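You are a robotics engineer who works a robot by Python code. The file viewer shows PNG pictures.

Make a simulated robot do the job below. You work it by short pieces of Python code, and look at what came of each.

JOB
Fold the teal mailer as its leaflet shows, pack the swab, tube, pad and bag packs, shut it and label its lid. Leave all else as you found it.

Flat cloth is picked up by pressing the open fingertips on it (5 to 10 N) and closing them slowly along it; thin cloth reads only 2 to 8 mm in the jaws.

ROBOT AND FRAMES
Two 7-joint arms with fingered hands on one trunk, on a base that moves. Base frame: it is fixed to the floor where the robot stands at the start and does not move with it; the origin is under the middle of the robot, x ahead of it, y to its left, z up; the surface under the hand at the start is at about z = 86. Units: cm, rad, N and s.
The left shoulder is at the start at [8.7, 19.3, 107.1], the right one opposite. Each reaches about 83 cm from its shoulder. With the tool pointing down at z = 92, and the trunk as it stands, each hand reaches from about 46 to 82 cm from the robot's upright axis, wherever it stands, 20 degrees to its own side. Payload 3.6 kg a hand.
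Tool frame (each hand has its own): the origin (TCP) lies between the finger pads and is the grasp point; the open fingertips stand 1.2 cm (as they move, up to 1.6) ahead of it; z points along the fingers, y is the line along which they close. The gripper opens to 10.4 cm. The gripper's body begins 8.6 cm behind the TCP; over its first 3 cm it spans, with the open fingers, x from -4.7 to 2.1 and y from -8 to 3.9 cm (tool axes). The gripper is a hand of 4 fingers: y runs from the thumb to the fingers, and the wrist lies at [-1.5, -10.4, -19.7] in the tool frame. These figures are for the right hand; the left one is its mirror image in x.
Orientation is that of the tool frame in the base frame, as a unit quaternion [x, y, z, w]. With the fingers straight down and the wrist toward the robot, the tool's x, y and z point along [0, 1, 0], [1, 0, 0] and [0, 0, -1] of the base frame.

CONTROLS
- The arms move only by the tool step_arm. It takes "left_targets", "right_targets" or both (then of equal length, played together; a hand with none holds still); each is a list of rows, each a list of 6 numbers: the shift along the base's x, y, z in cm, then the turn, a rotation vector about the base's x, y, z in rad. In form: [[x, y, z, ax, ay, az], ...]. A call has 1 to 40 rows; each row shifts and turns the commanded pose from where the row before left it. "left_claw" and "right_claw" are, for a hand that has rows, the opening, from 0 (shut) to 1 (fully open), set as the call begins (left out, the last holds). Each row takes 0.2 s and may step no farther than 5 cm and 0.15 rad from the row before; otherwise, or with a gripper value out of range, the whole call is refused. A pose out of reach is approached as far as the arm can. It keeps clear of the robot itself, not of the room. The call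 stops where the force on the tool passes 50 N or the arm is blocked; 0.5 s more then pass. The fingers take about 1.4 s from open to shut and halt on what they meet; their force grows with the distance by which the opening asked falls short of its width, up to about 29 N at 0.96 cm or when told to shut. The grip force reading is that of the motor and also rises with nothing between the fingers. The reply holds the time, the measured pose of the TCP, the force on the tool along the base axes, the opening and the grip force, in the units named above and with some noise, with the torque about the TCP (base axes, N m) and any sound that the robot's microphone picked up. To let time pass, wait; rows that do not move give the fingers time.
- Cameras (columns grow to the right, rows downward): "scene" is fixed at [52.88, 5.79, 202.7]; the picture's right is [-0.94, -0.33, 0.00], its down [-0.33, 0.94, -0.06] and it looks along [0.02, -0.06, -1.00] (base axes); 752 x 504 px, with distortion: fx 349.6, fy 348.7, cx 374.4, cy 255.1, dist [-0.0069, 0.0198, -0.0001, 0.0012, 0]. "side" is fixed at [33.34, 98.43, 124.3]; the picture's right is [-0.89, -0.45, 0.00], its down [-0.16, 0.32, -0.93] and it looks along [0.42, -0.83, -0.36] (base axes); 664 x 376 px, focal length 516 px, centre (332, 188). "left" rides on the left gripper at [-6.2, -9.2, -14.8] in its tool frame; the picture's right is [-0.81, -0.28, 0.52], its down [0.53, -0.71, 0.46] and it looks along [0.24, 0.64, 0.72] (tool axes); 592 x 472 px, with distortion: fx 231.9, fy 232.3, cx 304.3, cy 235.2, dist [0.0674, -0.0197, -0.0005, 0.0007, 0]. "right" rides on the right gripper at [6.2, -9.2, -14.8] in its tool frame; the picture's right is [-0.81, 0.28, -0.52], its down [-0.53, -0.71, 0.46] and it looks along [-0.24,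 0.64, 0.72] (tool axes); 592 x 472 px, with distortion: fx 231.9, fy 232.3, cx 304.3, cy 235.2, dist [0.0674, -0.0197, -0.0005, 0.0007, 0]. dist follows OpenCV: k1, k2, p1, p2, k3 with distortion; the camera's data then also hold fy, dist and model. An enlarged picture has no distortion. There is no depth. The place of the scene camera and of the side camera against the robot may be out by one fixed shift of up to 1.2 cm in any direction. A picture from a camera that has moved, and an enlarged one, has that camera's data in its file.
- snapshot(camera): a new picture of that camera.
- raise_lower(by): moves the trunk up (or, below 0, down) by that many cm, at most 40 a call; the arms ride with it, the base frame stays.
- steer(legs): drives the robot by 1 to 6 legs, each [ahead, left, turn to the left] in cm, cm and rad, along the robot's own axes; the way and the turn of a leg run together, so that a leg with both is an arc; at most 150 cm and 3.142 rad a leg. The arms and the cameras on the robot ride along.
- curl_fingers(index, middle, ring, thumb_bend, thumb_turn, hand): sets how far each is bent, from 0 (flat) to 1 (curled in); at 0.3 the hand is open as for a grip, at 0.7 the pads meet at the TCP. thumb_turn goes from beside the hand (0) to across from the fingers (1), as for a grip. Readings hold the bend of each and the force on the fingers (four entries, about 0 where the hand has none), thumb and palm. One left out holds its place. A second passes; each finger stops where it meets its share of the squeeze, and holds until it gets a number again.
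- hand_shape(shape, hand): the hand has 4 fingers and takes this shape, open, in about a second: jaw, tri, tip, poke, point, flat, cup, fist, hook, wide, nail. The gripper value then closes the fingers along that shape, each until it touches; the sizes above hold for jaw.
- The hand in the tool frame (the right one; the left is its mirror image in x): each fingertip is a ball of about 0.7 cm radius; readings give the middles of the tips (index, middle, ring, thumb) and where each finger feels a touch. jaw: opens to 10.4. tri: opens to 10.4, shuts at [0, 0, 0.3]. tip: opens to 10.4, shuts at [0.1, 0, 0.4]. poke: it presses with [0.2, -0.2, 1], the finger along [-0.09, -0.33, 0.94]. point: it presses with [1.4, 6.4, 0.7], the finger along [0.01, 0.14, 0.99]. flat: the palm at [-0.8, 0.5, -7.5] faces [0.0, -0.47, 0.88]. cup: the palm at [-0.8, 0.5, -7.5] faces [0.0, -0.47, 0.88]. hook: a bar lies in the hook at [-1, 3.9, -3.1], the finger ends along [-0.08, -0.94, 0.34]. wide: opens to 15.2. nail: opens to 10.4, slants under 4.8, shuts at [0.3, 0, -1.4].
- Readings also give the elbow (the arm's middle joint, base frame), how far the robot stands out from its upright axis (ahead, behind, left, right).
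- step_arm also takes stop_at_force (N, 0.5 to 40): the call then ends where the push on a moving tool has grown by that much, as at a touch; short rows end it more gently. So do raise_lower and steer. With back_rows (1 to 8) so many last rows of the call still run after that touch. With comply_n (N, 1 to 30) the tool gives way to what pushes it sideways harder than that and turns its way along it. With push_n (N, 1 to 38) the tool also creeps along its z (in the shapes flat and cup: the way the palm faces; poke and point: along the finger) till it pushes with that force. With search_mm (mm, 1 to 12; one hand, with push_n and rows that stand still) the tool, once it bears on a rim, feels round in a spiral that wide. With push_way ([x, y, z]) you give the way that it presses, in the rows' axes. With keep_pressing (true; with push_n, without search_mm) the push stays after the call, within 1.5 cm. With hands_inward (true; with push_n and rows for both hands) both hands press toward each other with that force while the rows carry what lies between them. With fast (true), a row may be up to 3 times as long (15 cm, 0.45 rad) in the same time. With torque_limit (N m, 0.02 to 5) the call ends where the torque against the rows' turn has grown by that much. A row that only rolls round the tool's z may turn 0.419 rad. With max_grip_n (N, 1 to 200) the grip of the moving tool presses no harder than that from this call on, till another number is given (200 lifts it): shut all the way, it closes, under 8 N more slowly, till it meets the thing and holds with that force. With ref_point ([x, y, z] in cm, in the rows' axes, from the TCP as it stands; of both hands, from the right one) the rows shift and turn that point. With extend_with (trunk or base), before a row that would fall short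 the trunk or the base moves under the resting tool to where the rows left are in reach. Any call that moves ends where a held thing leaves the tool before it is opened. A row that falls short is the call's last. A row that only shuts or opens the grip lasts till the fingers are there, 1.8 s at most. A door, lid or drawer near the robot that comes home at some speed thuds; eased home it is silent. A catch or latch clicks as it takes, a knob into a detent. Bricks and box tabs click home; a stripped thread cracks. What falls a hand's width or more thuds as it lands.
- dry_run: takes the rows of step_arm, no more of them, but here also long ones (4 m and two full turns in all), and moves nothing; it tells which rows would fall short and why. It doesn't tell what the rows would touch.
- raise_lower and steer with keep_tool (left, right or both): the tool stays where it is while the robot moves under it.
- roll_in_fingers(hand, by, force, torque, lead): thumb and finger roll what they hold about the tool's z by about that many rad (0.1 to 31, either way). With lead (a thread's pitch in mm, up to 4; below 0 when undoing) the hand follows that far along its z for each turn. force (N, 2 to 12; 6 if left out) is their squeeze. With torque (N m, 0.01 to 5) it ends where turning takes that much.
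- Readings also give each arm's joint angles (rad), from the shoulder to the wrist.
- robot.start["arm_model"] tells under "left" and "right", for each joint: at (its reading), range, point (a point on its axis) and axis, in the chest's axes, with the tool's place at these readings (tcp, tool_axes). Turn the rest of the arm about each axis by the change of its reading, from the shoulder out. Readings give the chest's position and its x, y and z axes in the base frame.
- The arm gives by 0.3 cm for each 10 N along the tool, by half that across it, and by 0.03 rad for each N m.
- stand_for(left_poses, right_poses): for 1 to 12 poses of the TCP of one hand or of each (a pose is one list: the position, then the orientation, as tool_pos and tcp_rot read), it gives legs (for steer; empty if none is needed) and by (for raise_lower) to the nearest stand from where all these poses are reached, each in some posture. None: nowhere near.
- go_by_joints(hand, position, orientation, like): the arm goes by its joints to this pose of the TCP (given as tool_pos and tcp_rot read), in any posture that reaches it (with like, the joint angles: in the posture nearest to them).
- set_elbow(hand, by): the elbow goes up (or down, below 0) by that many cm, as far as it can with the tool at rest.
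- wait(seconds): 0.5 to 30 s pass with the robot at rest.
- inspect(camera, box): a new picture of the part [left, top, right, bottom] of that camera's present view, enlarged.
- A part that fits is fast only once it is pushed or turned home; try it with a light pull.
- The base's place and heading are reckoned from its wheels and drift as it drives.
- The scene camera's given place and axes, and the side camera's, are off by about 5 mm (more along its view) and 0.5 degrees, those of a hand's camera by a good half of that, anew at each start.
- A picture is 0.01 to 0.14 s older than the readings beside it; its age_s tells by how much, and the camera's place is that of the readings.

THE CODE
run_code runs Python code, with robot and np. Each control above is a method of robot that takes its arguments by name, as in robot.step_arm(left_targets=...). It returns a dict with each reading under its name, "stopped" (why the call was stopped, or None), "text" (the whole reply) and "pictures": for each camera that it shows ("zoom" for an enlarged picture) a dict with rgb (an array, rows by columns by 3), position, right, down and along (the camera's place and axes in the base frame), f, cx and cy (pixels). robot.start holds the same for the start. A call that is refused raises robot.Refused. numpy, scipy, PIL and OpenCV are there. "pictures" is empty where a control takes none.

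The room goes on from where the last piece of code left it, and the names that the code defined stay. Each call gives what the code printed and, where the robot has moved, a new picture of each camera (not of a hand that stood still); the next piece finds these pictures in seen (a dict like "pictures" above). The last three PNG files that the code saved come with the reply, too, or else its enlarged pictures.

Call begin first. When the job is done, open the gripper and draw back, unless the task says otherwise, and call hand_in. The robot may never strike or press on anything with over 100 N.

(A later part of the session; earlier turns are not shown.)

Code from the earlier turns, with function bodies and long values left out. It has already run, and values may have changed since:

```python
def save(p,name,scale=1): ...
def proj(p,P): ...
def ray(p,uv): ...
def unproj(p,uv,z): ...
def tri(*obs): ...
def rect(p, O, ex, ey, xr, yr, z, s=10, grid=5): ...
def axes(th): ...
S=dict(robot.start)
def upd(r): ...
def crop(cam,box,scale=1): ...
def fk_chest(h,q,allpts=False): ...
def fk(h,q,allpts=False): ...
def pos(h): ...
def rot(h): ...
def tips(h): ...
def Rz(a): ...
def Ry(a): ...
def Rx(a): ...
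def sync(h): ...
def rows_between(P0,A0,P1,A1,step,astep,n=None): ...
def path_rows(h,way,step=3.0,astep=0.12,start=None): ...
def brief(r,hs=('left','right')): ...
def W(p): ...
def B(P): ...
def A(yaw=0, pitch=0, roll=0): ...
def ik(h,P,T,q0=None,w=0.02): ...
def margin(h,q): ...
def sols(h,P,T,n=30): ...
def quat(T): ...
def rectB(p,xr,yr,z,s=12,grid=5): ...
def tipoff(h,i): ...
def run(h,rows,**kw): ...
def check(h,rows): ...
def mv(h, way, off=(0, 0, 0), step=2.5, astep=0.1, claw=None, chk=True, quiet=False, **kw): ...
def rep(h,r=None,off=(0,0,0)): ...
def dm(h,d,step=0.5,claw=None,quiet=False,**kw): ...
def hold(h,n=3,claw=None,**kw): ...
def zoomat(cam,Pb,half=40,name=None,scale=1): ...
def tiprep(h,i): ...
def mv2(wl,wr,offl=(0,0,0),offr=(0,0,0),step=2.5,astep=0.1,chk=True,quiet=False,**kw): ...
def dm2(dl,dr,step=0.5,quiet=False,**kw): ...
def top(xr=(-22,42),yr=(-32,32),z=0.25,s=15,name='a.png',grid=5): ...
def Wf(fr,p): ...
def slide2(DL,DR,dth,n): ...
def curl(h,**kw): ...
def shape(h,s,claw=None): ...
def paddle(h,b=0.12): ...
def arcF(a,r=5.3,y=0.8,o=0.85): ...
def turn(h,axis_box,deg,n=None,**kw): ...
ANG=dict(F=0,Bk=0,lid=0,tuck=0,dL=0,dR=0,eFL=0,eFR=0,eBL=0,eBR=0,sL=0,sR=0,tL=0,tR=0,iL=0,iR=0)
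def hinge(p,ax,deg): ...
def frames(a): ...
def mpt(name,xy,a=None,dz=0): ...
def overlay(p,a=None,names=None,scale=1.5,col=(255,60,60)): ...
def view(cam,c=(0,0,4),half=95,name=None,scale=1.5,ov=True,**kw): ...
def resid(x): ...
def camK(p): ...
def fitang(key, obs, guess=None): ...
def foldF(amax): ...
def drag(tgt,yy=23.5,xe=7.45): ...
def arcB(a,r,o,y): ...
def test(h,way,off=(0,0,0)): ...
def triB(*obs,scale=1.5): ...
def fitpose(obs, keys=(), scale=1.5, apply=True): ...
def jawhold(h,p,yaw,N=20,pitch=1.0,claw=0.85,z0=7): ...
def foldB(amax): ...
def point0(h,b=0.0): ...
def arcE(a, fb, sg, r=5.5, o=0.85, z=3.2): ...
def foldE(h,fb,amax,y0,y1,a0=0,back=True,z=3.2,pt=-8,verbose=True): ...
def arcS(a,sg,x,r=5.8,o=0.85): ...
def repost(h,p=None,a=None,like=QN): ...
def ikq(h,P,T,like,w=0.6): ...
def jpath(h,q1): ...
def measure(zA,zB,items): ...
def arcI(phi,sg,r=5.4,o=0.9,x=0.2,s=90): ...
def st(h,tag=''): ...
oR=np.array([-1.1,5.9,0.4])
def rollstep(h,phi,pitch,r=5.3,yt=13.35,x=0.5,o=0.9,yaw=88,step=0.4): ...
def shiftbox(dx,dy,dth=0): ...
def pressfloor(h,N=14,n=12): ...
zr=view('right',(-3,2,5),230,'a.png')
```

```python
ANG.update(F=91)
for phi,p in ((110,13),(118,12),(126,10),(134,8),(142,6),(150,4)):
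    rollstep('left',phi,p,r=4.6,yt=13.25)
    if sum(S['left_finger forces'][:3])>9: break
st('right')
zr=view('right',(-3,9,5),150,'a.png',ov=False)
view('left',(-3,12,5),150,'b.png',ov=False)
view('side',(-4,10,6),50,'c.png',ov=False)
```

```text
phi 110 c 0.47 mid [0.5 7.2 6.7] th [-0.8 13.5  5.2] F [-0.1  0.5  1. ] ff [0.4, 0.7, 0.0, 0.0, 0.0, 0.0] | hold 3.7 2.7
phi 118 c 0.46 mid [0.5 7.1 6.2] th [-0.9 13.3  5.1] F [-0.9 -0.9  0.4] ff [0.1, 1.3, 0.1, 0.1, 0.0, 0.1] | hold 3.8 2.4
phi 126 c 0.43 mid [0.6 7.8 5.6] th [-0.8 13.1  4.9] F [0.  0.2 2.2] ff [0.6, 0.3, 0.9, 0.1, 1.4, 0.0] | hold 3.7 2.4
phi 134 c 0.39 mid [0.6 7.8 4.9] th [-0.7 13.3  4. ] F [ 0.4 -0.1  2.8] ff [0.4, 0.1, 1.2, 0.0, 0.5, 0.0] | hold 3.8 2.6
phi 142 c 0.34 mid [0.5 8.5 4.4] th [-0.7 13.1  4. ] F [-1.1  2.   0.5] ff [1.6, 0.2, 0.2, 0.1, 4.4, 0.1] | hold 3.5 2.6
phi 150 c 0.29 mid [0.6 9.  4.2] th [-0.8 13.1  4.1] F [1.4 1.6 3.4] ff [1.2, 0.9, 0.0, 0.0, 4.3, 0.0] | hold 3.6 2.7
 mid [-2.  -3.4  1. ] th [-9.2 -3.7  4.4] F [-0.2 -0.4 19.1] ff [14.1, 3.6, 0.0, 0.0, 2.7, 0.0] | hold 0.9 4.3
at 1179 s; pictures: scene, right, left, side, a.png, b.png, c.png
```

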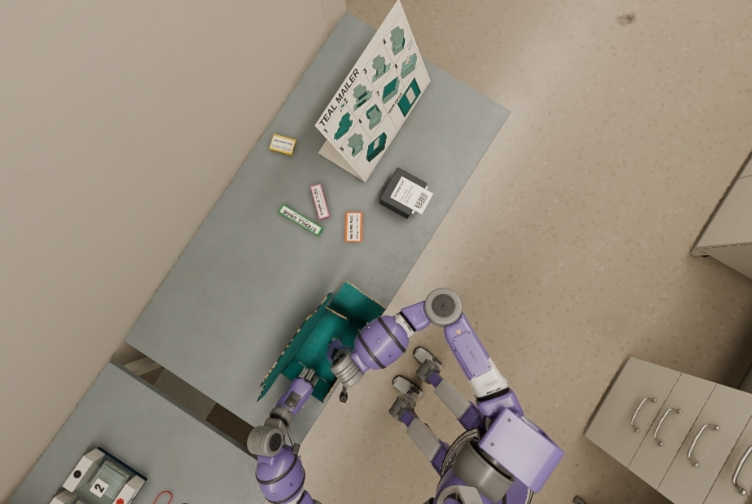

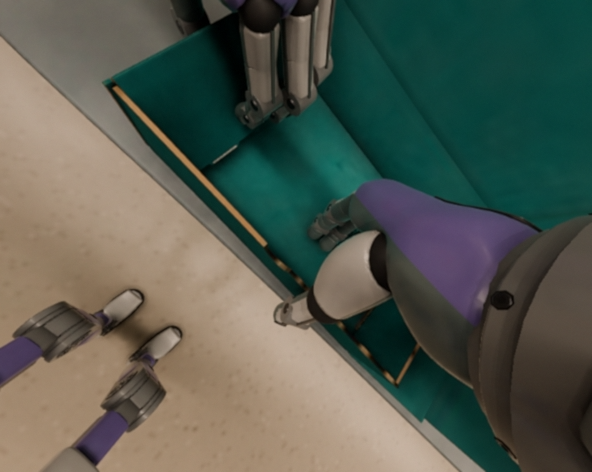

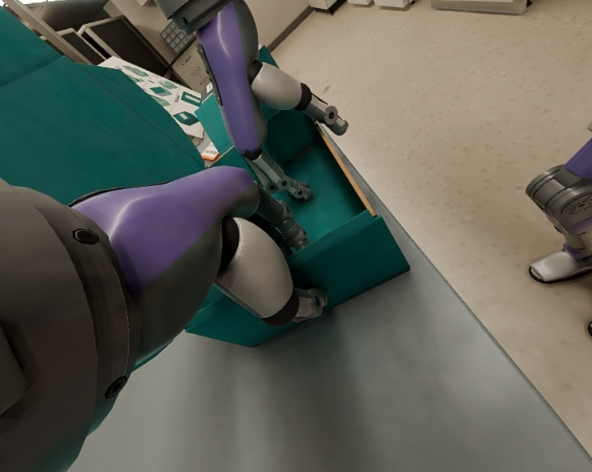

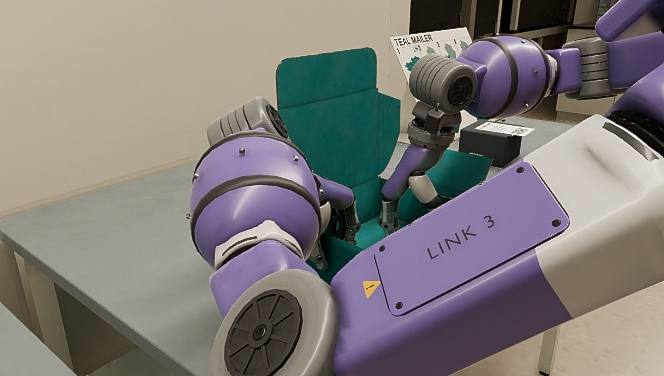

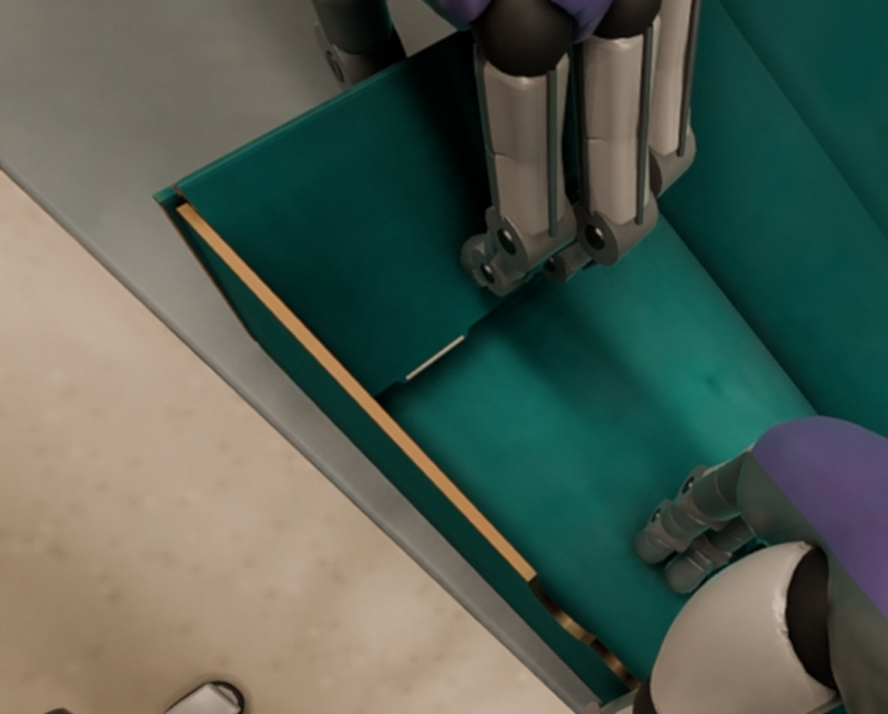

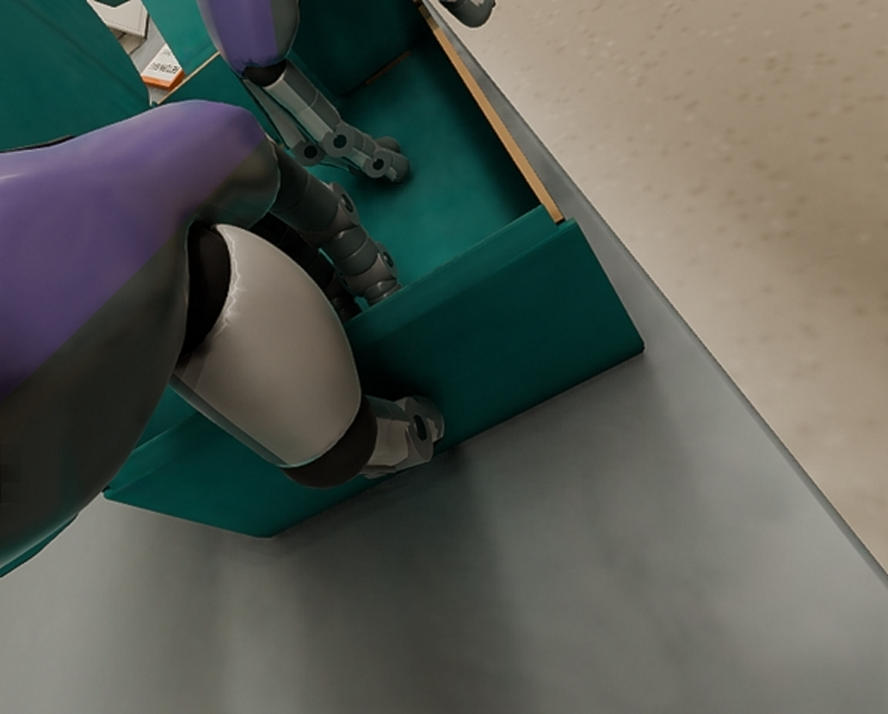

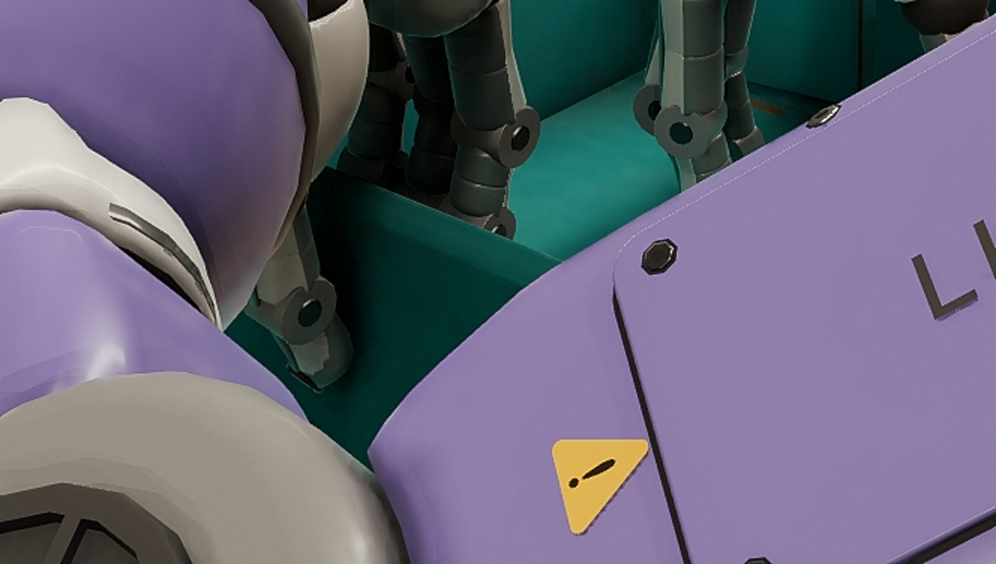

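```python
print(S['left_touch'], S['left_fingertips'])
for phi,p in ((157,3),(164,2),(170,1),(176,0)):
    r=rollstep('left',phi,p,r=4.6,yt=13.2); print('   ',S['left_touch'])
    if sum(S['left_finger forces'][:3])>12: break
st('right')
zr=view('right',(-1,11,3),110,'a.png',ov=False)
view('left',(-3,12,5),150,'b.png',ov=False)
view('scene',(0,11,5),35,'c.png',ov=False)
```

```text
[[-0.63, 1.47, 0.62], [1.14, 1.61, 0.6], None, [-0.14, -1.55, 0.32]] [[-0.56, 2.02, 0.31], [1.26, 2.08, 0.34], [2.68, 2.23, 0.07], [0.04, -2.12, 0.21]]
phi 157 c 0.25 mid [0.6 9.6 3.7] th [-0.8 13.1  3.6] F [-0.2  6.2  3.9] ff [1.8, 0.2, 0.1, 0.0, 7.1, 0.1] | hold 3.6 2.4
    [[-0.54, 0.97, 0.41], None, None, [-0.22, -1.14, 0.19]]
phi 164 c 0.20 mid [0.5 9.8 3.3] th [-0.7 13.   3.3] F [-1.2  6.6  2.4] ff [2.2, 0.3, 0.0, 0.0, 8.8, 0.0] | hold 3.4 2.5
    [[-0.64, 0.89, 0.45], None, None, [-0.08, -1.06, 0.18]]
phi 170 c 0.16 mid [ 0.4 10.2  3.3] th [-0.8 12.9  3.4] F [-0.   6.5  3.1] ff [3.4, 1.1, 0.1, 0.0, 11.0, 0.0] | hold 3.5 2.4
    [[-0.55, 0.81, 0.38], [1.12, 0.94, 0.31], None, [-0.16, -0.85, 0.2]]
phi 176 c 0.11 mid [ 0.5 10.5  3.3] th [-0.7 12.8  3.5] F [-2.4  4.2  5.7] ff [6.3, 2.7, 1.3, 0.0, 15.1, 0.1] | hold 3.8 2.3
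    [[-0.56, 0.76, 0.33], [1.06, 0.69, 0.29], [2.67, 0.74, -0.05], [-0.12, -0.58, 0.12]]
 mid [-2.  -3.4  1. ] th [-9.1 -3.8  4.4] F [-0.6 -0.9 18.4] ff [13.6, 3.8, 0.0, 0.0, 2.3, 0.0] | hold 2.7 15.1
at 1183 s; pictures: scene, left, side, a.png, b.png, c.png
```

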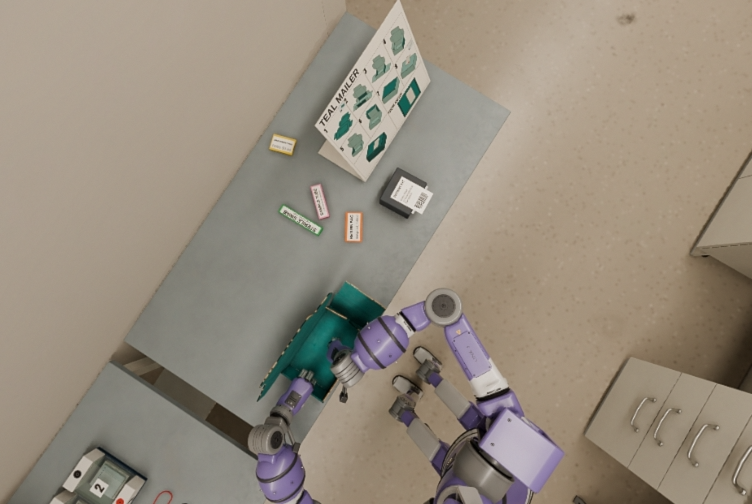

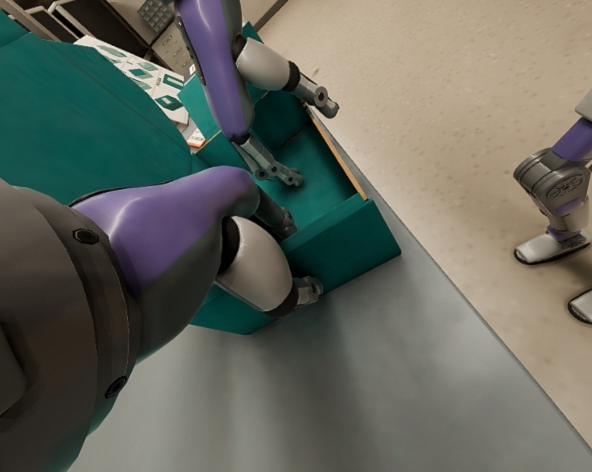

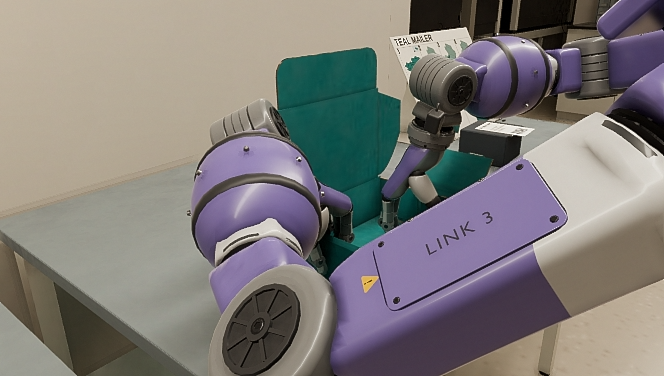

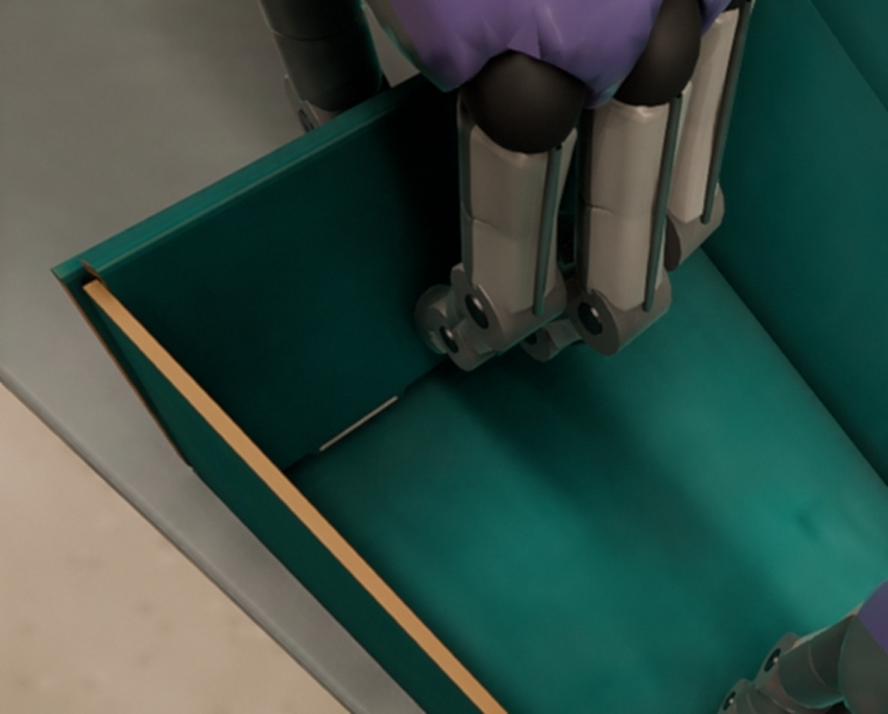

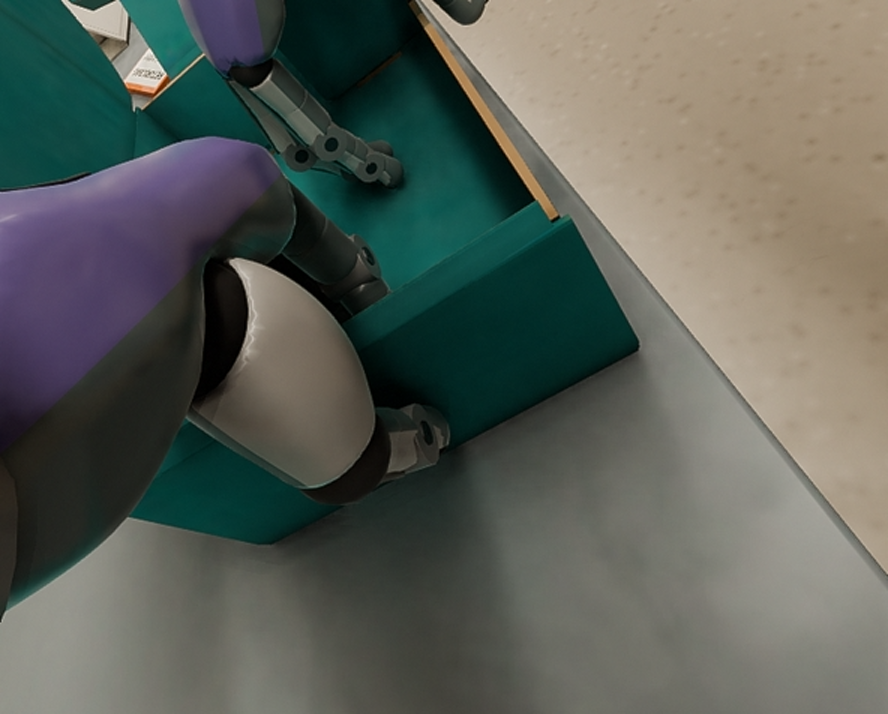

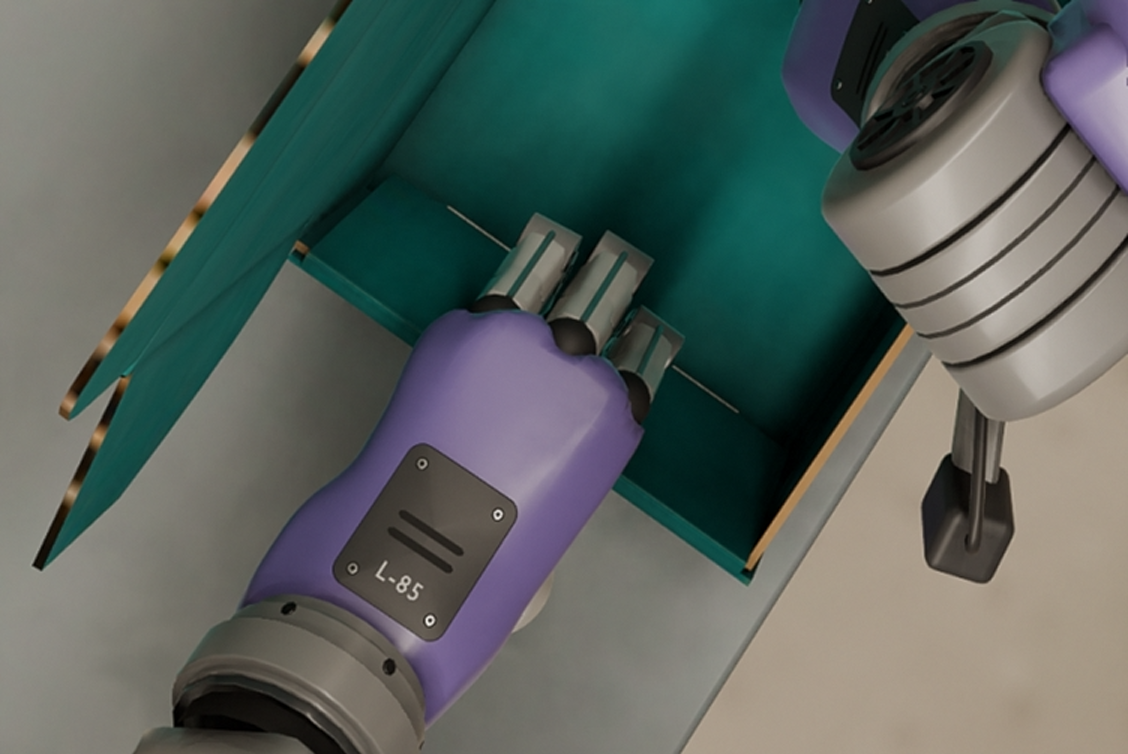

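```python
def snd(r):
    for k,v in r.items():
        if any(w in k.lower() for w in('sound','hear','click')): print('   SOUND',k,v)
    for l in r['text'].split('\n'):
        if any(k in l.lower() for k in('sound','hear','click','thud','crack','tear')): print('   !!',l)
for c in (0.09,0.07,0.05):
    r=dm('left',(0,0.2,-0.1),step=0.1,claw=c,quiet=True); snd(r); r=hold('left',2); snd(r); st('left'); print('  w',S['left_width'],S['left_gripper_force'])
    if S['left_finger forces'][4]>22: break
print(r['text'])
zr=view('right',(-3,11,2),70,'a.png',ov=False)
view('scene',(0,11,5),35,'c.png',ov=False)
```

```text
mid [ 0.6 10.5  3.2] th [-0.7 12.9  3.2] F [-1.4  3.6  5.9] ff [5.6, 2.5, 2.5, 0.1, 14.1, 0.0] | hold 3.8 2.3
  w 1.47 16.7
 mid [ 0.4 10.7  3.1] th [-0.7 12.9  3. ] F [-2.7  0.8  6.3] ff [7.4, 3.5, 2.8, 0.0, 15.2, 0.0] | hold 4.1 2.3
  w 1.36 18.8
 mid [ 0.4 11.   3.1] th [-0.7 12.8  3.3] F [-1.4 -1.   7.2] ff [7.7, 4.7, 3.0, 0.0, 14.8, 0.0] | hold 4.2 2.3
  w 1.17 19.0
time_s: 1187.9
left_tool_pos: [61.31, 45.75, 89.31]
left_tcp_rot: [0.993, -0.118, -0.001, 0.002]
left_wrist_force: [-1.6, -0.6, 7.2]
left_mean force: [-1.31, -0.11, 7.03]
left_torque: [-0.01, 0.0, -0.07]
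left_width: 1.17
left_gripper_force: 19.0
left_shape: jaw
left_bend: [0.69, 0.68, 0.67, 0.67, 1.0]
left_finger forces: [7.7, 4.7, 3.0, 0.0, 14.8, 0.0]
left_fingertips: [[-0.62, 0.91, 0.34], [1.06, 1.06, 0.17], [2.75, 1.23, 0.01], [-0.01, -0.78, 0.04]]
left_touch: [[-0.68, 0.59, 0.31], [1.09, 0.58, 0.24], [2.8, 0.71, 0.02], [-0.15, -0.33, 0.07]]
left_joint angles: [1.168, 0.634, -0.682, 1.662, 1.415, -1.436, -0.841]
left_elbow: [46.79, 76.76, 102.22]
right_tool_pos: [51.31, 32.32, 89.96]
right_tcp_rot: [0.686, 0.687, -0.168, -0.172]
right_wrist_force: [-0.7, -0.7, 19.1]
right_mean force: [0.04, 0.13, 18.74]
right_torque: [0.12, -1.0, -0.01]
right_width: 6.59
right_gripper_force: 9.9
right_shape: fingers
right_bend: [0.33, 0.34, 0.3, 0.36, 0.98]
right_finger forces: [13.1, 4.2, 0.0, 0.0, 2.3, 0.0]
right_fingertips: [[0.54, 5.54, 0.25], [-1.08, 5.37, 0.42], [-2.77, 5.97, 0.01], [0.46, -2.43, 0.52]]
right_touch: [[0.95, 6.2, 0.84], [-0.91, 5.52, 1.25], -, [0.36, -2.21, -2.77]]
right_joint angles: [1.712, 0.555, -1.468, 1.873, 1.182, -1.501, 1.007]
right_elbow: [33.51, 8.06, 112.31]
left joints allow a turn about the tool's z of: [2.443, -2.094]
trunk travel left (down, up): [-43.4, 10.3]
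robot x, y, heading: [11.85, 49.71, -0.304]
stands out: [54.7, 26.0, 44.1, 39.4]
chest position: [15.66, 48.25, 121.11]
chest axes: [[0.8654, -0.2685, -0.4231], [0.2963, 0.9551, 0.0001], [0.404, -0.1255, 0.9061]]
at 1188 s; pictures: scene, left, side, a.png, c.png
```

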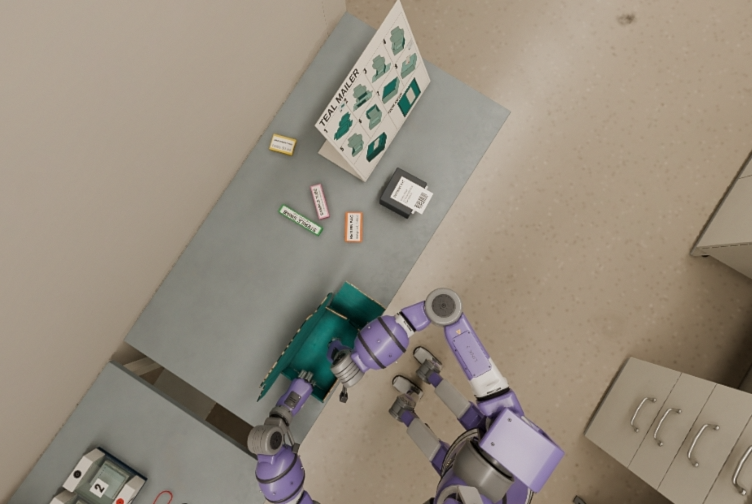

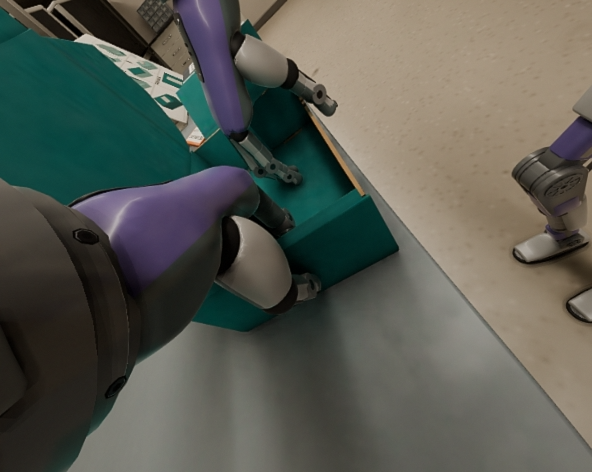

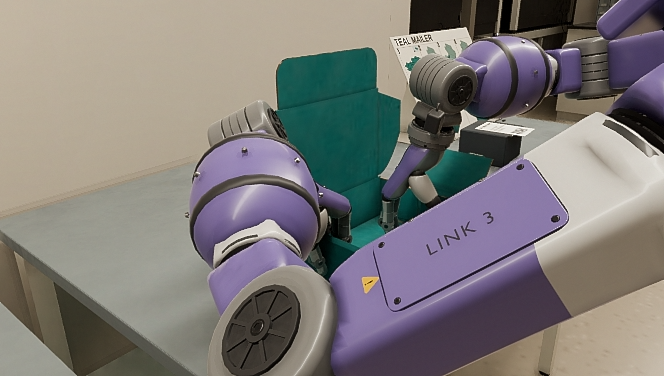

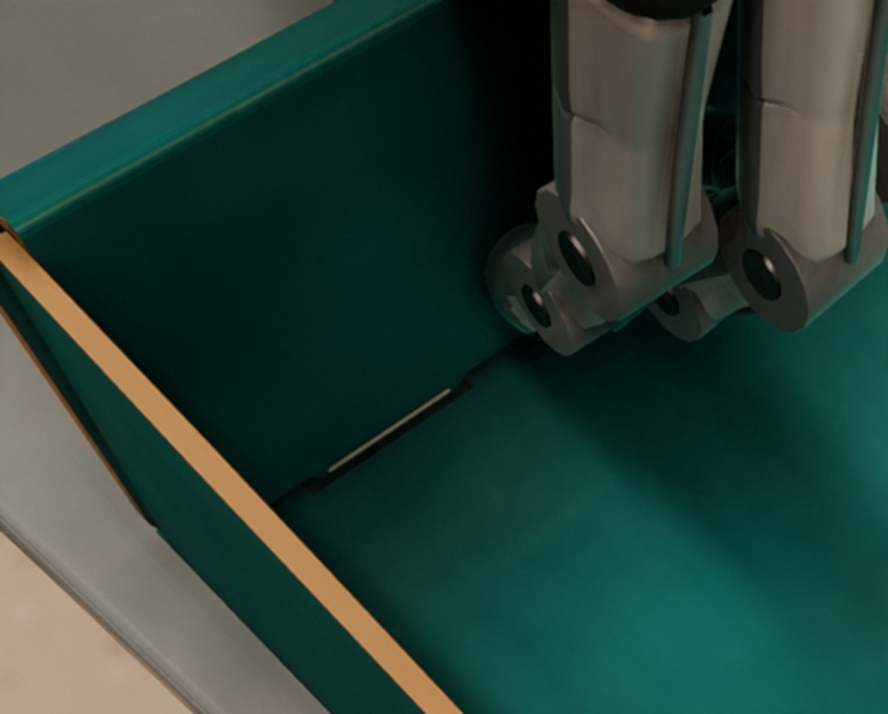

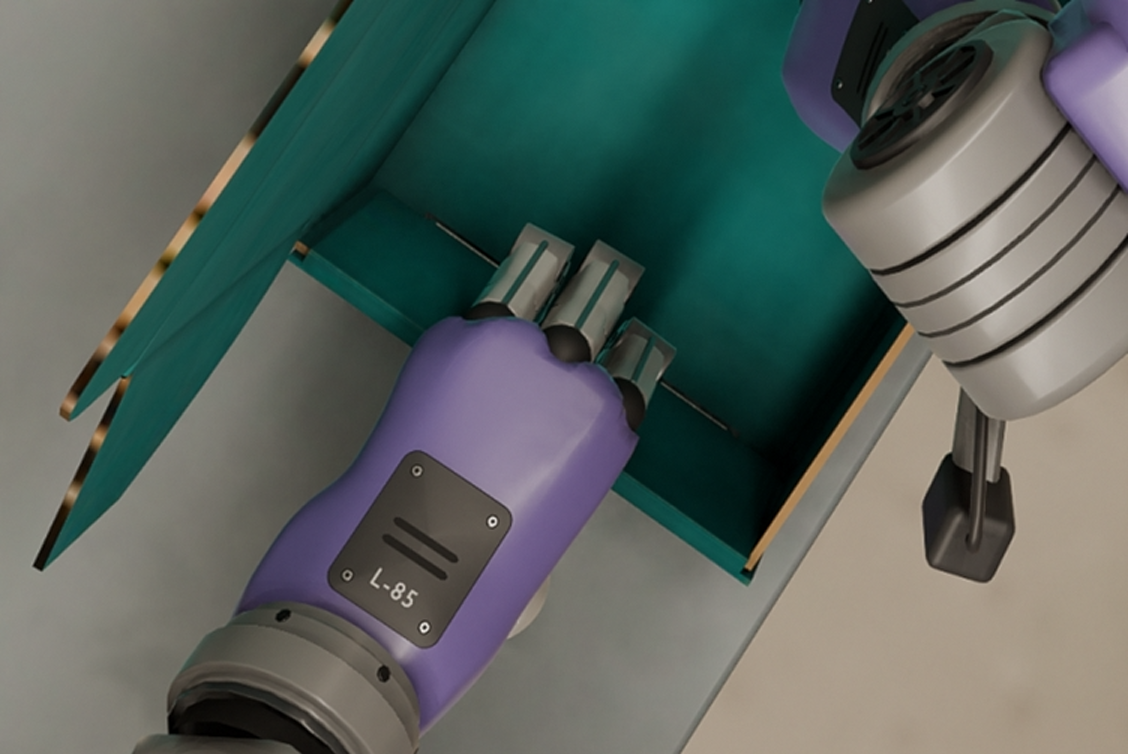

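```python
view('right',(-4.1,11.5,0.4),25,'a.png',ov=False)
for i in range(3):
    r=dm('left',(0,0.05,-0.25),step=0.125,quiet=True); snd(r); r=hold('left',2); snd(r); st('left'); print('  w',S['left_width'],S['left_gripper_force'])
view('right',(-4.1,11.5,0.4),25,'b.png',ov=False)
view('right',(-7.5,12,7.4),25,'c.png',ov=False)
```

```text
mid [ 0.4 11.   3.1] th [-0.7 12.8  3.2] F [-1.6 -0.1 10.6] ff [8.1, 4.7, 3.1, 0.0, 15.7, 0.0] | hold 4.1 2.1
  w 1.19 19.5
 mid [ 0.3 11.2  3. ] th [-0.8 13.1  3. ] F [-1.8 -0.7 15. ] ff [9.3, 5.2, 3.3, 0.1, 16.7, 0.0] | hold 4.5 2.0
  w 1.16 20.1
 mid [ 0.3 11.2  2.9] th [-0.7 13.   3.1] F [-1.5 -0.3 18.2] ff [11.3, 4.8, 2.0, 0.0, 18.4, 0.0] | hold 4.5 2.0
  w 1.19 20.0
at 1192 s; pictures: scene, side, a.png, b.png, c.png
```

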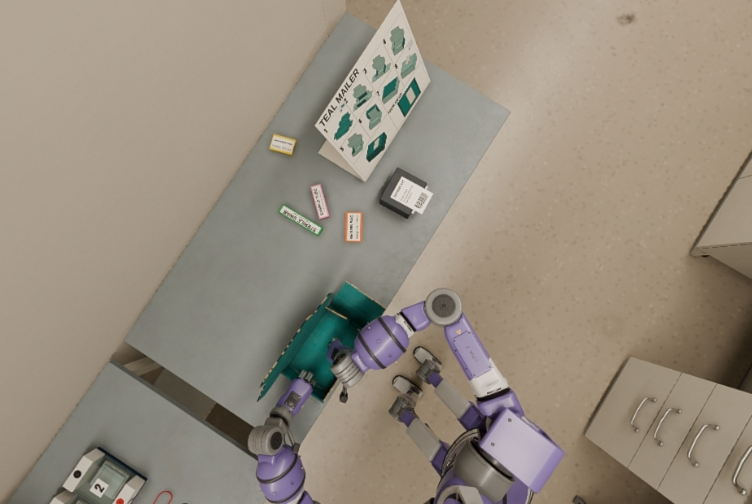

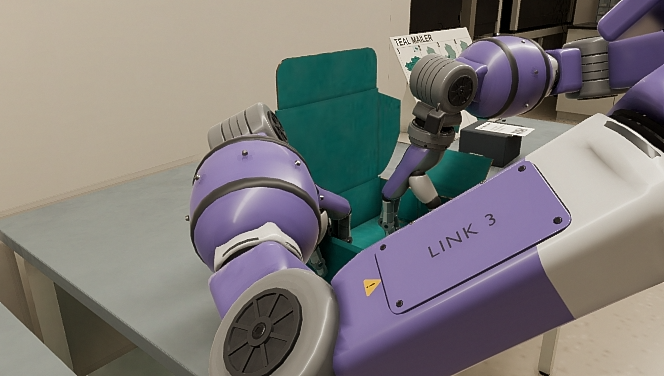

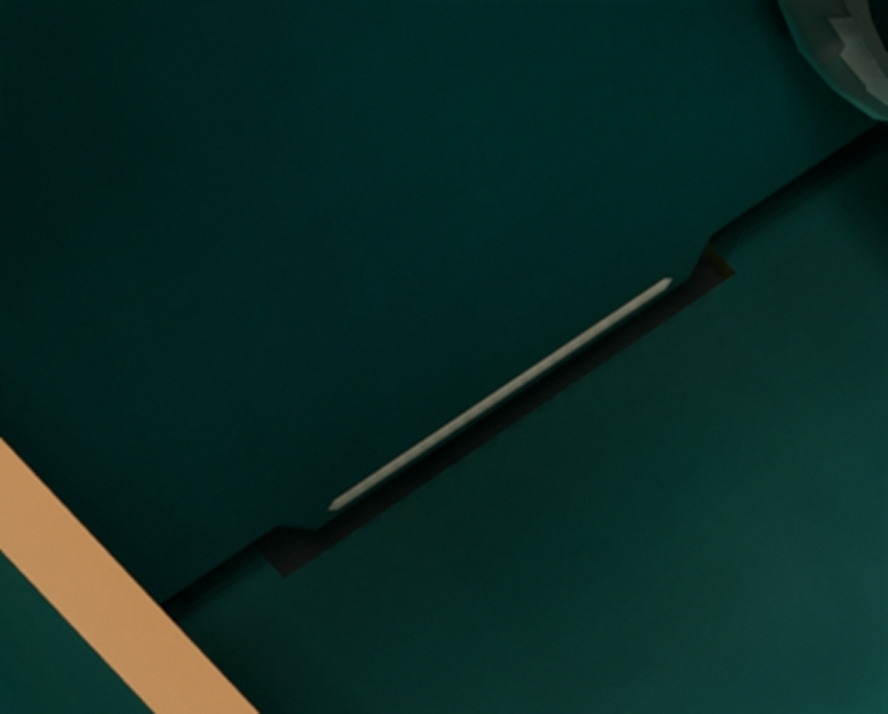

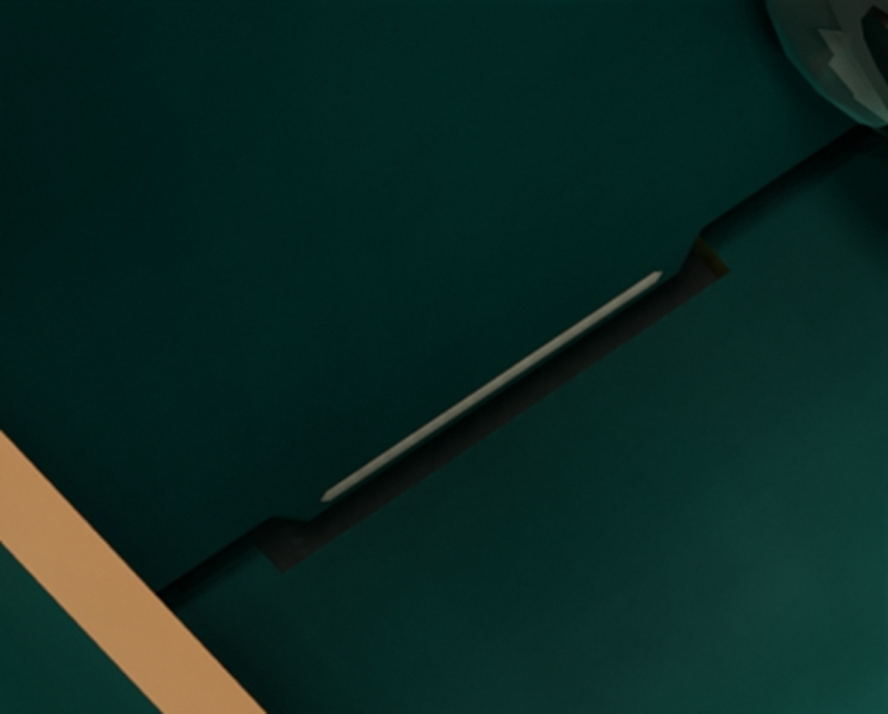

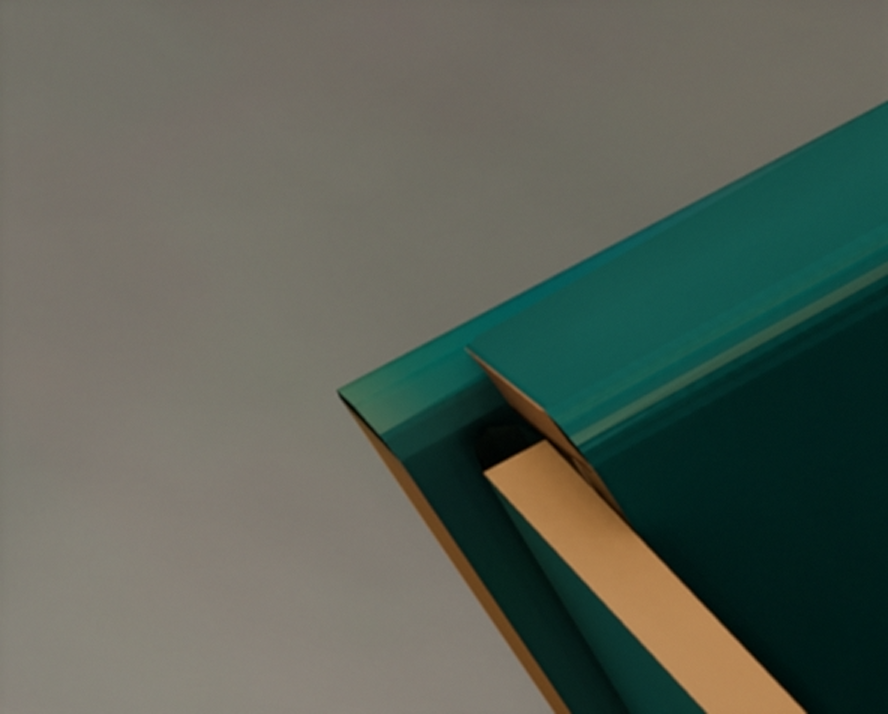

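```python
r=dm('left',(0,0,0.3),step=0.15,quiet=True); snd(r)
r=hold('left',5,claw=0.0); snd(r); st('left'); print('  w',S['left_width'],S['left_gripper_force'],S['left_touch'])
r=dm('left',(0,0,-0.3),step=0.15,quiet=True); snd(r); st('left')
view('right',(-4.1,11.5,0.4),25,'b.png',ov=False)
view('right',(-7.5,12,7.4),25,'c.png',ov=False)
```

```text
mid [ 0.5 11.1  3. ] th [-0.7 12.9  3. ] F [ 2.1 -2.4 11.8] ff [18.7, 7.5, 3.4, 0.0, 27.1, 0.0] | hold 4.3 2.4
  w 0.86 29.1 [[-1.12, 0.57, 0.31], [1.1, 0.57, 0.24], [2.67, 0.57, 0.0], [-0.16, -0.43, 0.09]]
 mid [ 0.6 10.9  2.8] th [-0.6 12.8  2.9] F [-3.1 -0.5 15.3] ff [15.3, 8.3, 3.8, 0.0, 26.8, 0.1] | hold 4.5 1.9
at 1194 s; pictures: scene, side, b.png, c.png
```

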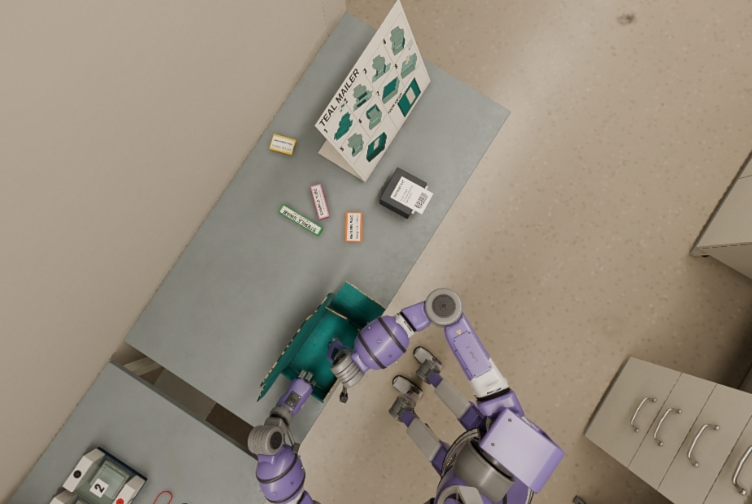

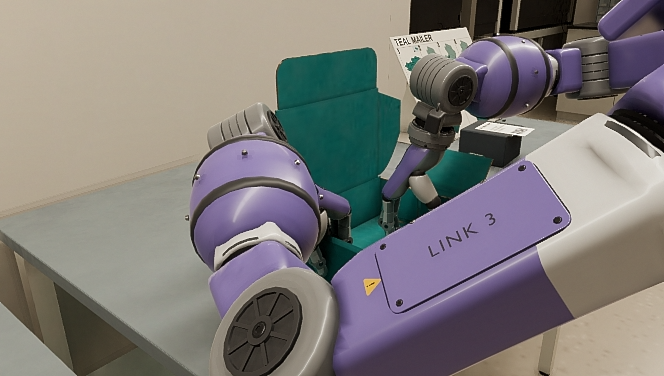

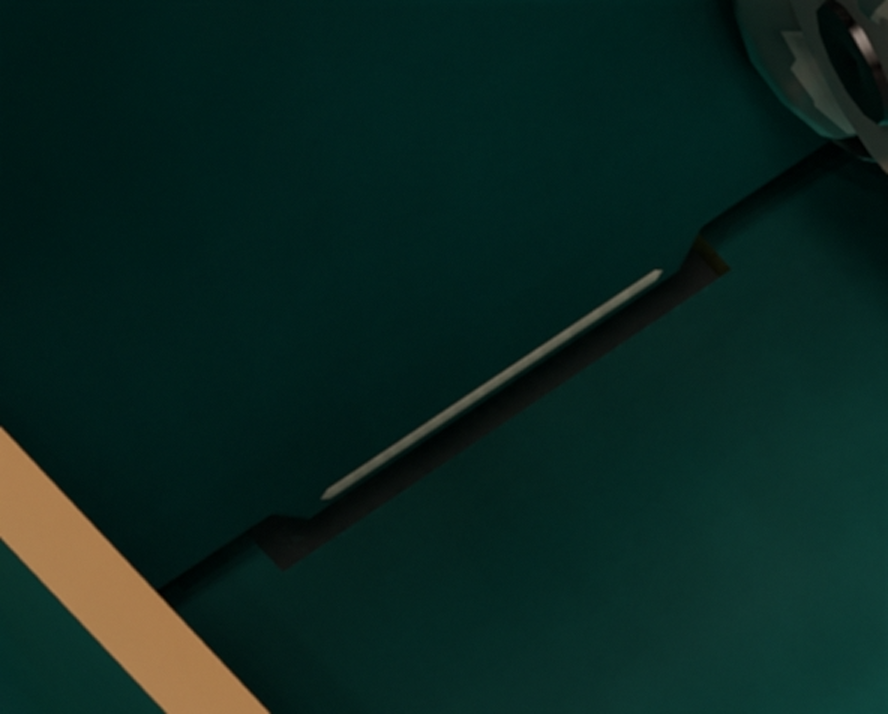

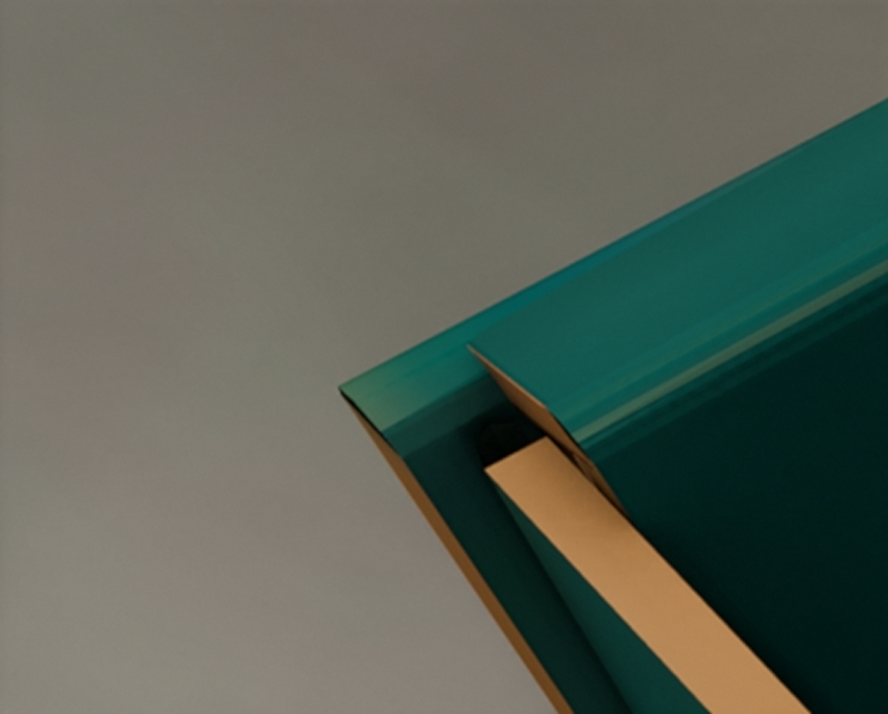

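```python
r=dm('left',(0,0,0.35),step=0.15,claw=0.085,quiet=True); hold('left',2); st('left'); print(S['left_width'])
dm('right',(-0.3,0,1.0),step=0.3,quiet=True)
curl('right',thumb_bend=0.3)
mv('right',[((-2.4,-3.5,12.5),None)],off=oR,step=1.2)
shape('right','jaw',0.5)
oi=tipoff('right',0); print(oi,S['right_fingertips'])
way=[((-8,0,15),A(12,15)),((-9,8,13.5),None),((-8,11.65,12),None),((-6.2,11.65,10.5),None)]
test('right',way,oi)
mv('right',way,off=oi,step=1.2); st('left')
print(B(tips('right')).round(2))
zr=view('right',(-5,11.7,7.5),90,'a.png')
zl=view('left',(-5,11.7,7.5),90,'b.png')
```

```text
mid [ 0.5 10.9  2.2] th [-0.6 13.3  2.4] F [-0.9 -3.4  0.6] ff [1.9, 1.2, 0.5, 0.0, 0.6, 0.0] | hold 3.8 2.8
1.1
  right pt [-2.42 -3.49 12.65] F [ 0.1 -0.3 -0.2] ff [0.1, 0.1, 0.0, 0.0, 0.0, 0.0] w 10.21 
[0.59 3.33 0.39] [[0.59, 3.33, 0.39], [-1.05, 3.31, 0.36], [-2.79, 3.32, 0.01], [0.02, -3.44, 0.28]]
right right hand would fall short: row 4, 5, 6 (row 4: joint 4 at its end (1 is at the shoulder); short by 1.0 cm and 0.175 rad; another posture of the arm reaches the last pose; with extend_with the robot looks for a place from which the rows are in reach)
NOT RUN: right hand would fall short: row 7, 8 (row 7: joint 4 at its end (1 is at the shoulder); short by 0.4 cm and 0.07 rad; another posture of the arm reaches the last pose; with extend_with the robot looks for a place from which the rows are in reach)
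Traceback (most recent call last):
  File "code114", line 10, in <module>
    mv('right',way,off=oi,step=1.2); st('left')
    ~~^^^^^^^^^^^^^^^^^^^^^^^^^^^^^
  File "code17", line 29, in mv
    if 'every row' not in t: print('NOT RUN:',t); raise RuntimeError('reach')
                                                  ^^^^^^^^^^^^^^^^^^^^^^^^^^^
RuntimeError: reach
at 1205 s; pictures: scene, right, left, side
```

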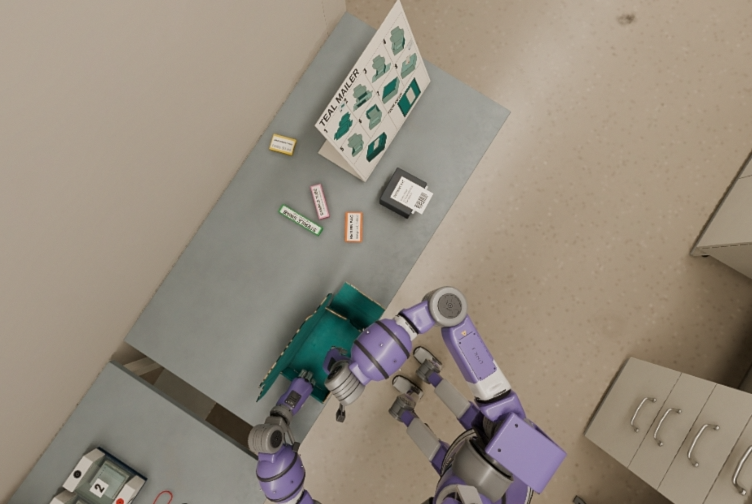

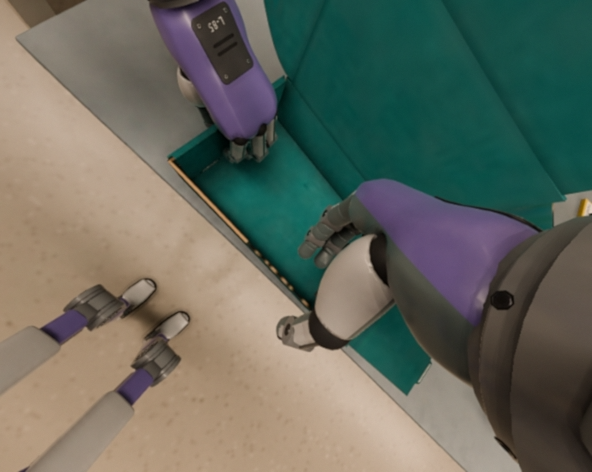

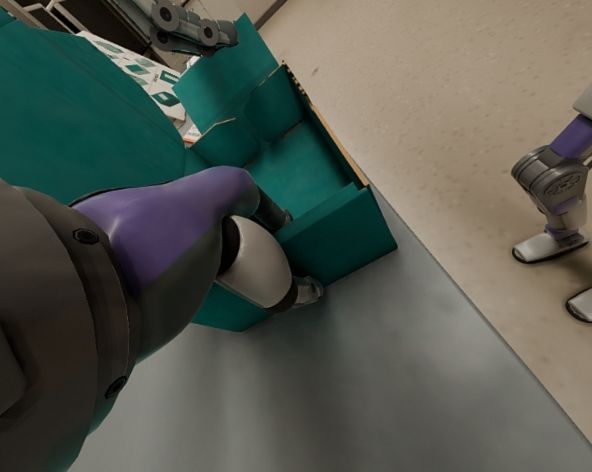

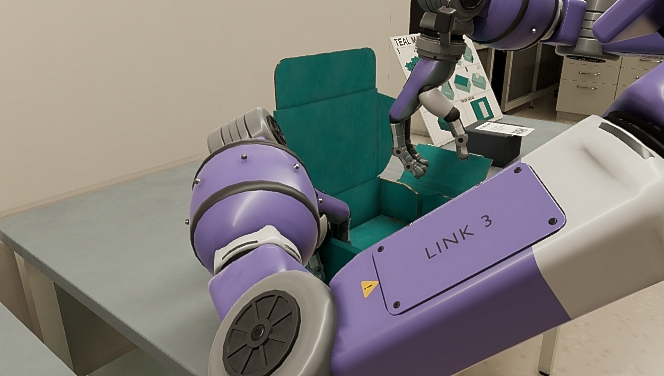

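```python
st('left'); print(S['left_width'],S['left_touch'])
view('right',(-4.1,11.5,0.4),18,'a.png',ov=False)
zr=view('right',(-3,2,5),200,'b.png')
for yaw,p in ((12,0),(25,0),(25,8),(35,5),(20,-10)):
    way=[((-5,0,12.5),A(yaw,min(p,0))),((-6.5,8,12),A(yaw,p)),((-6.2,11.65,10.5),None),((-6.2,11.65,8),None)]
    print(yaw,p,end=' '); test('right',way,oi)
```

```text
mid [ 0.5 10.9  2.1] th [-0.6 13.2  2.2] F [-0.3 -1.1  1.3] ff [0.8, 0.3, 0.1, 0.1, 1.0, 0.0] | hold 0.0 0.0
0.82 [[-0.56, 0.52, 0.38], [1.11, 0.52, 0.43], None, [0.11, -0.54, 0.29]]
12 0 right every row is in reach
25 0 right every row is in reach
25 8 right every row is in reach
35 5 right every row is in reach
20 -10 right every row is in reach
at 1205 s; pictures: scene, side, a.png, b.png
```

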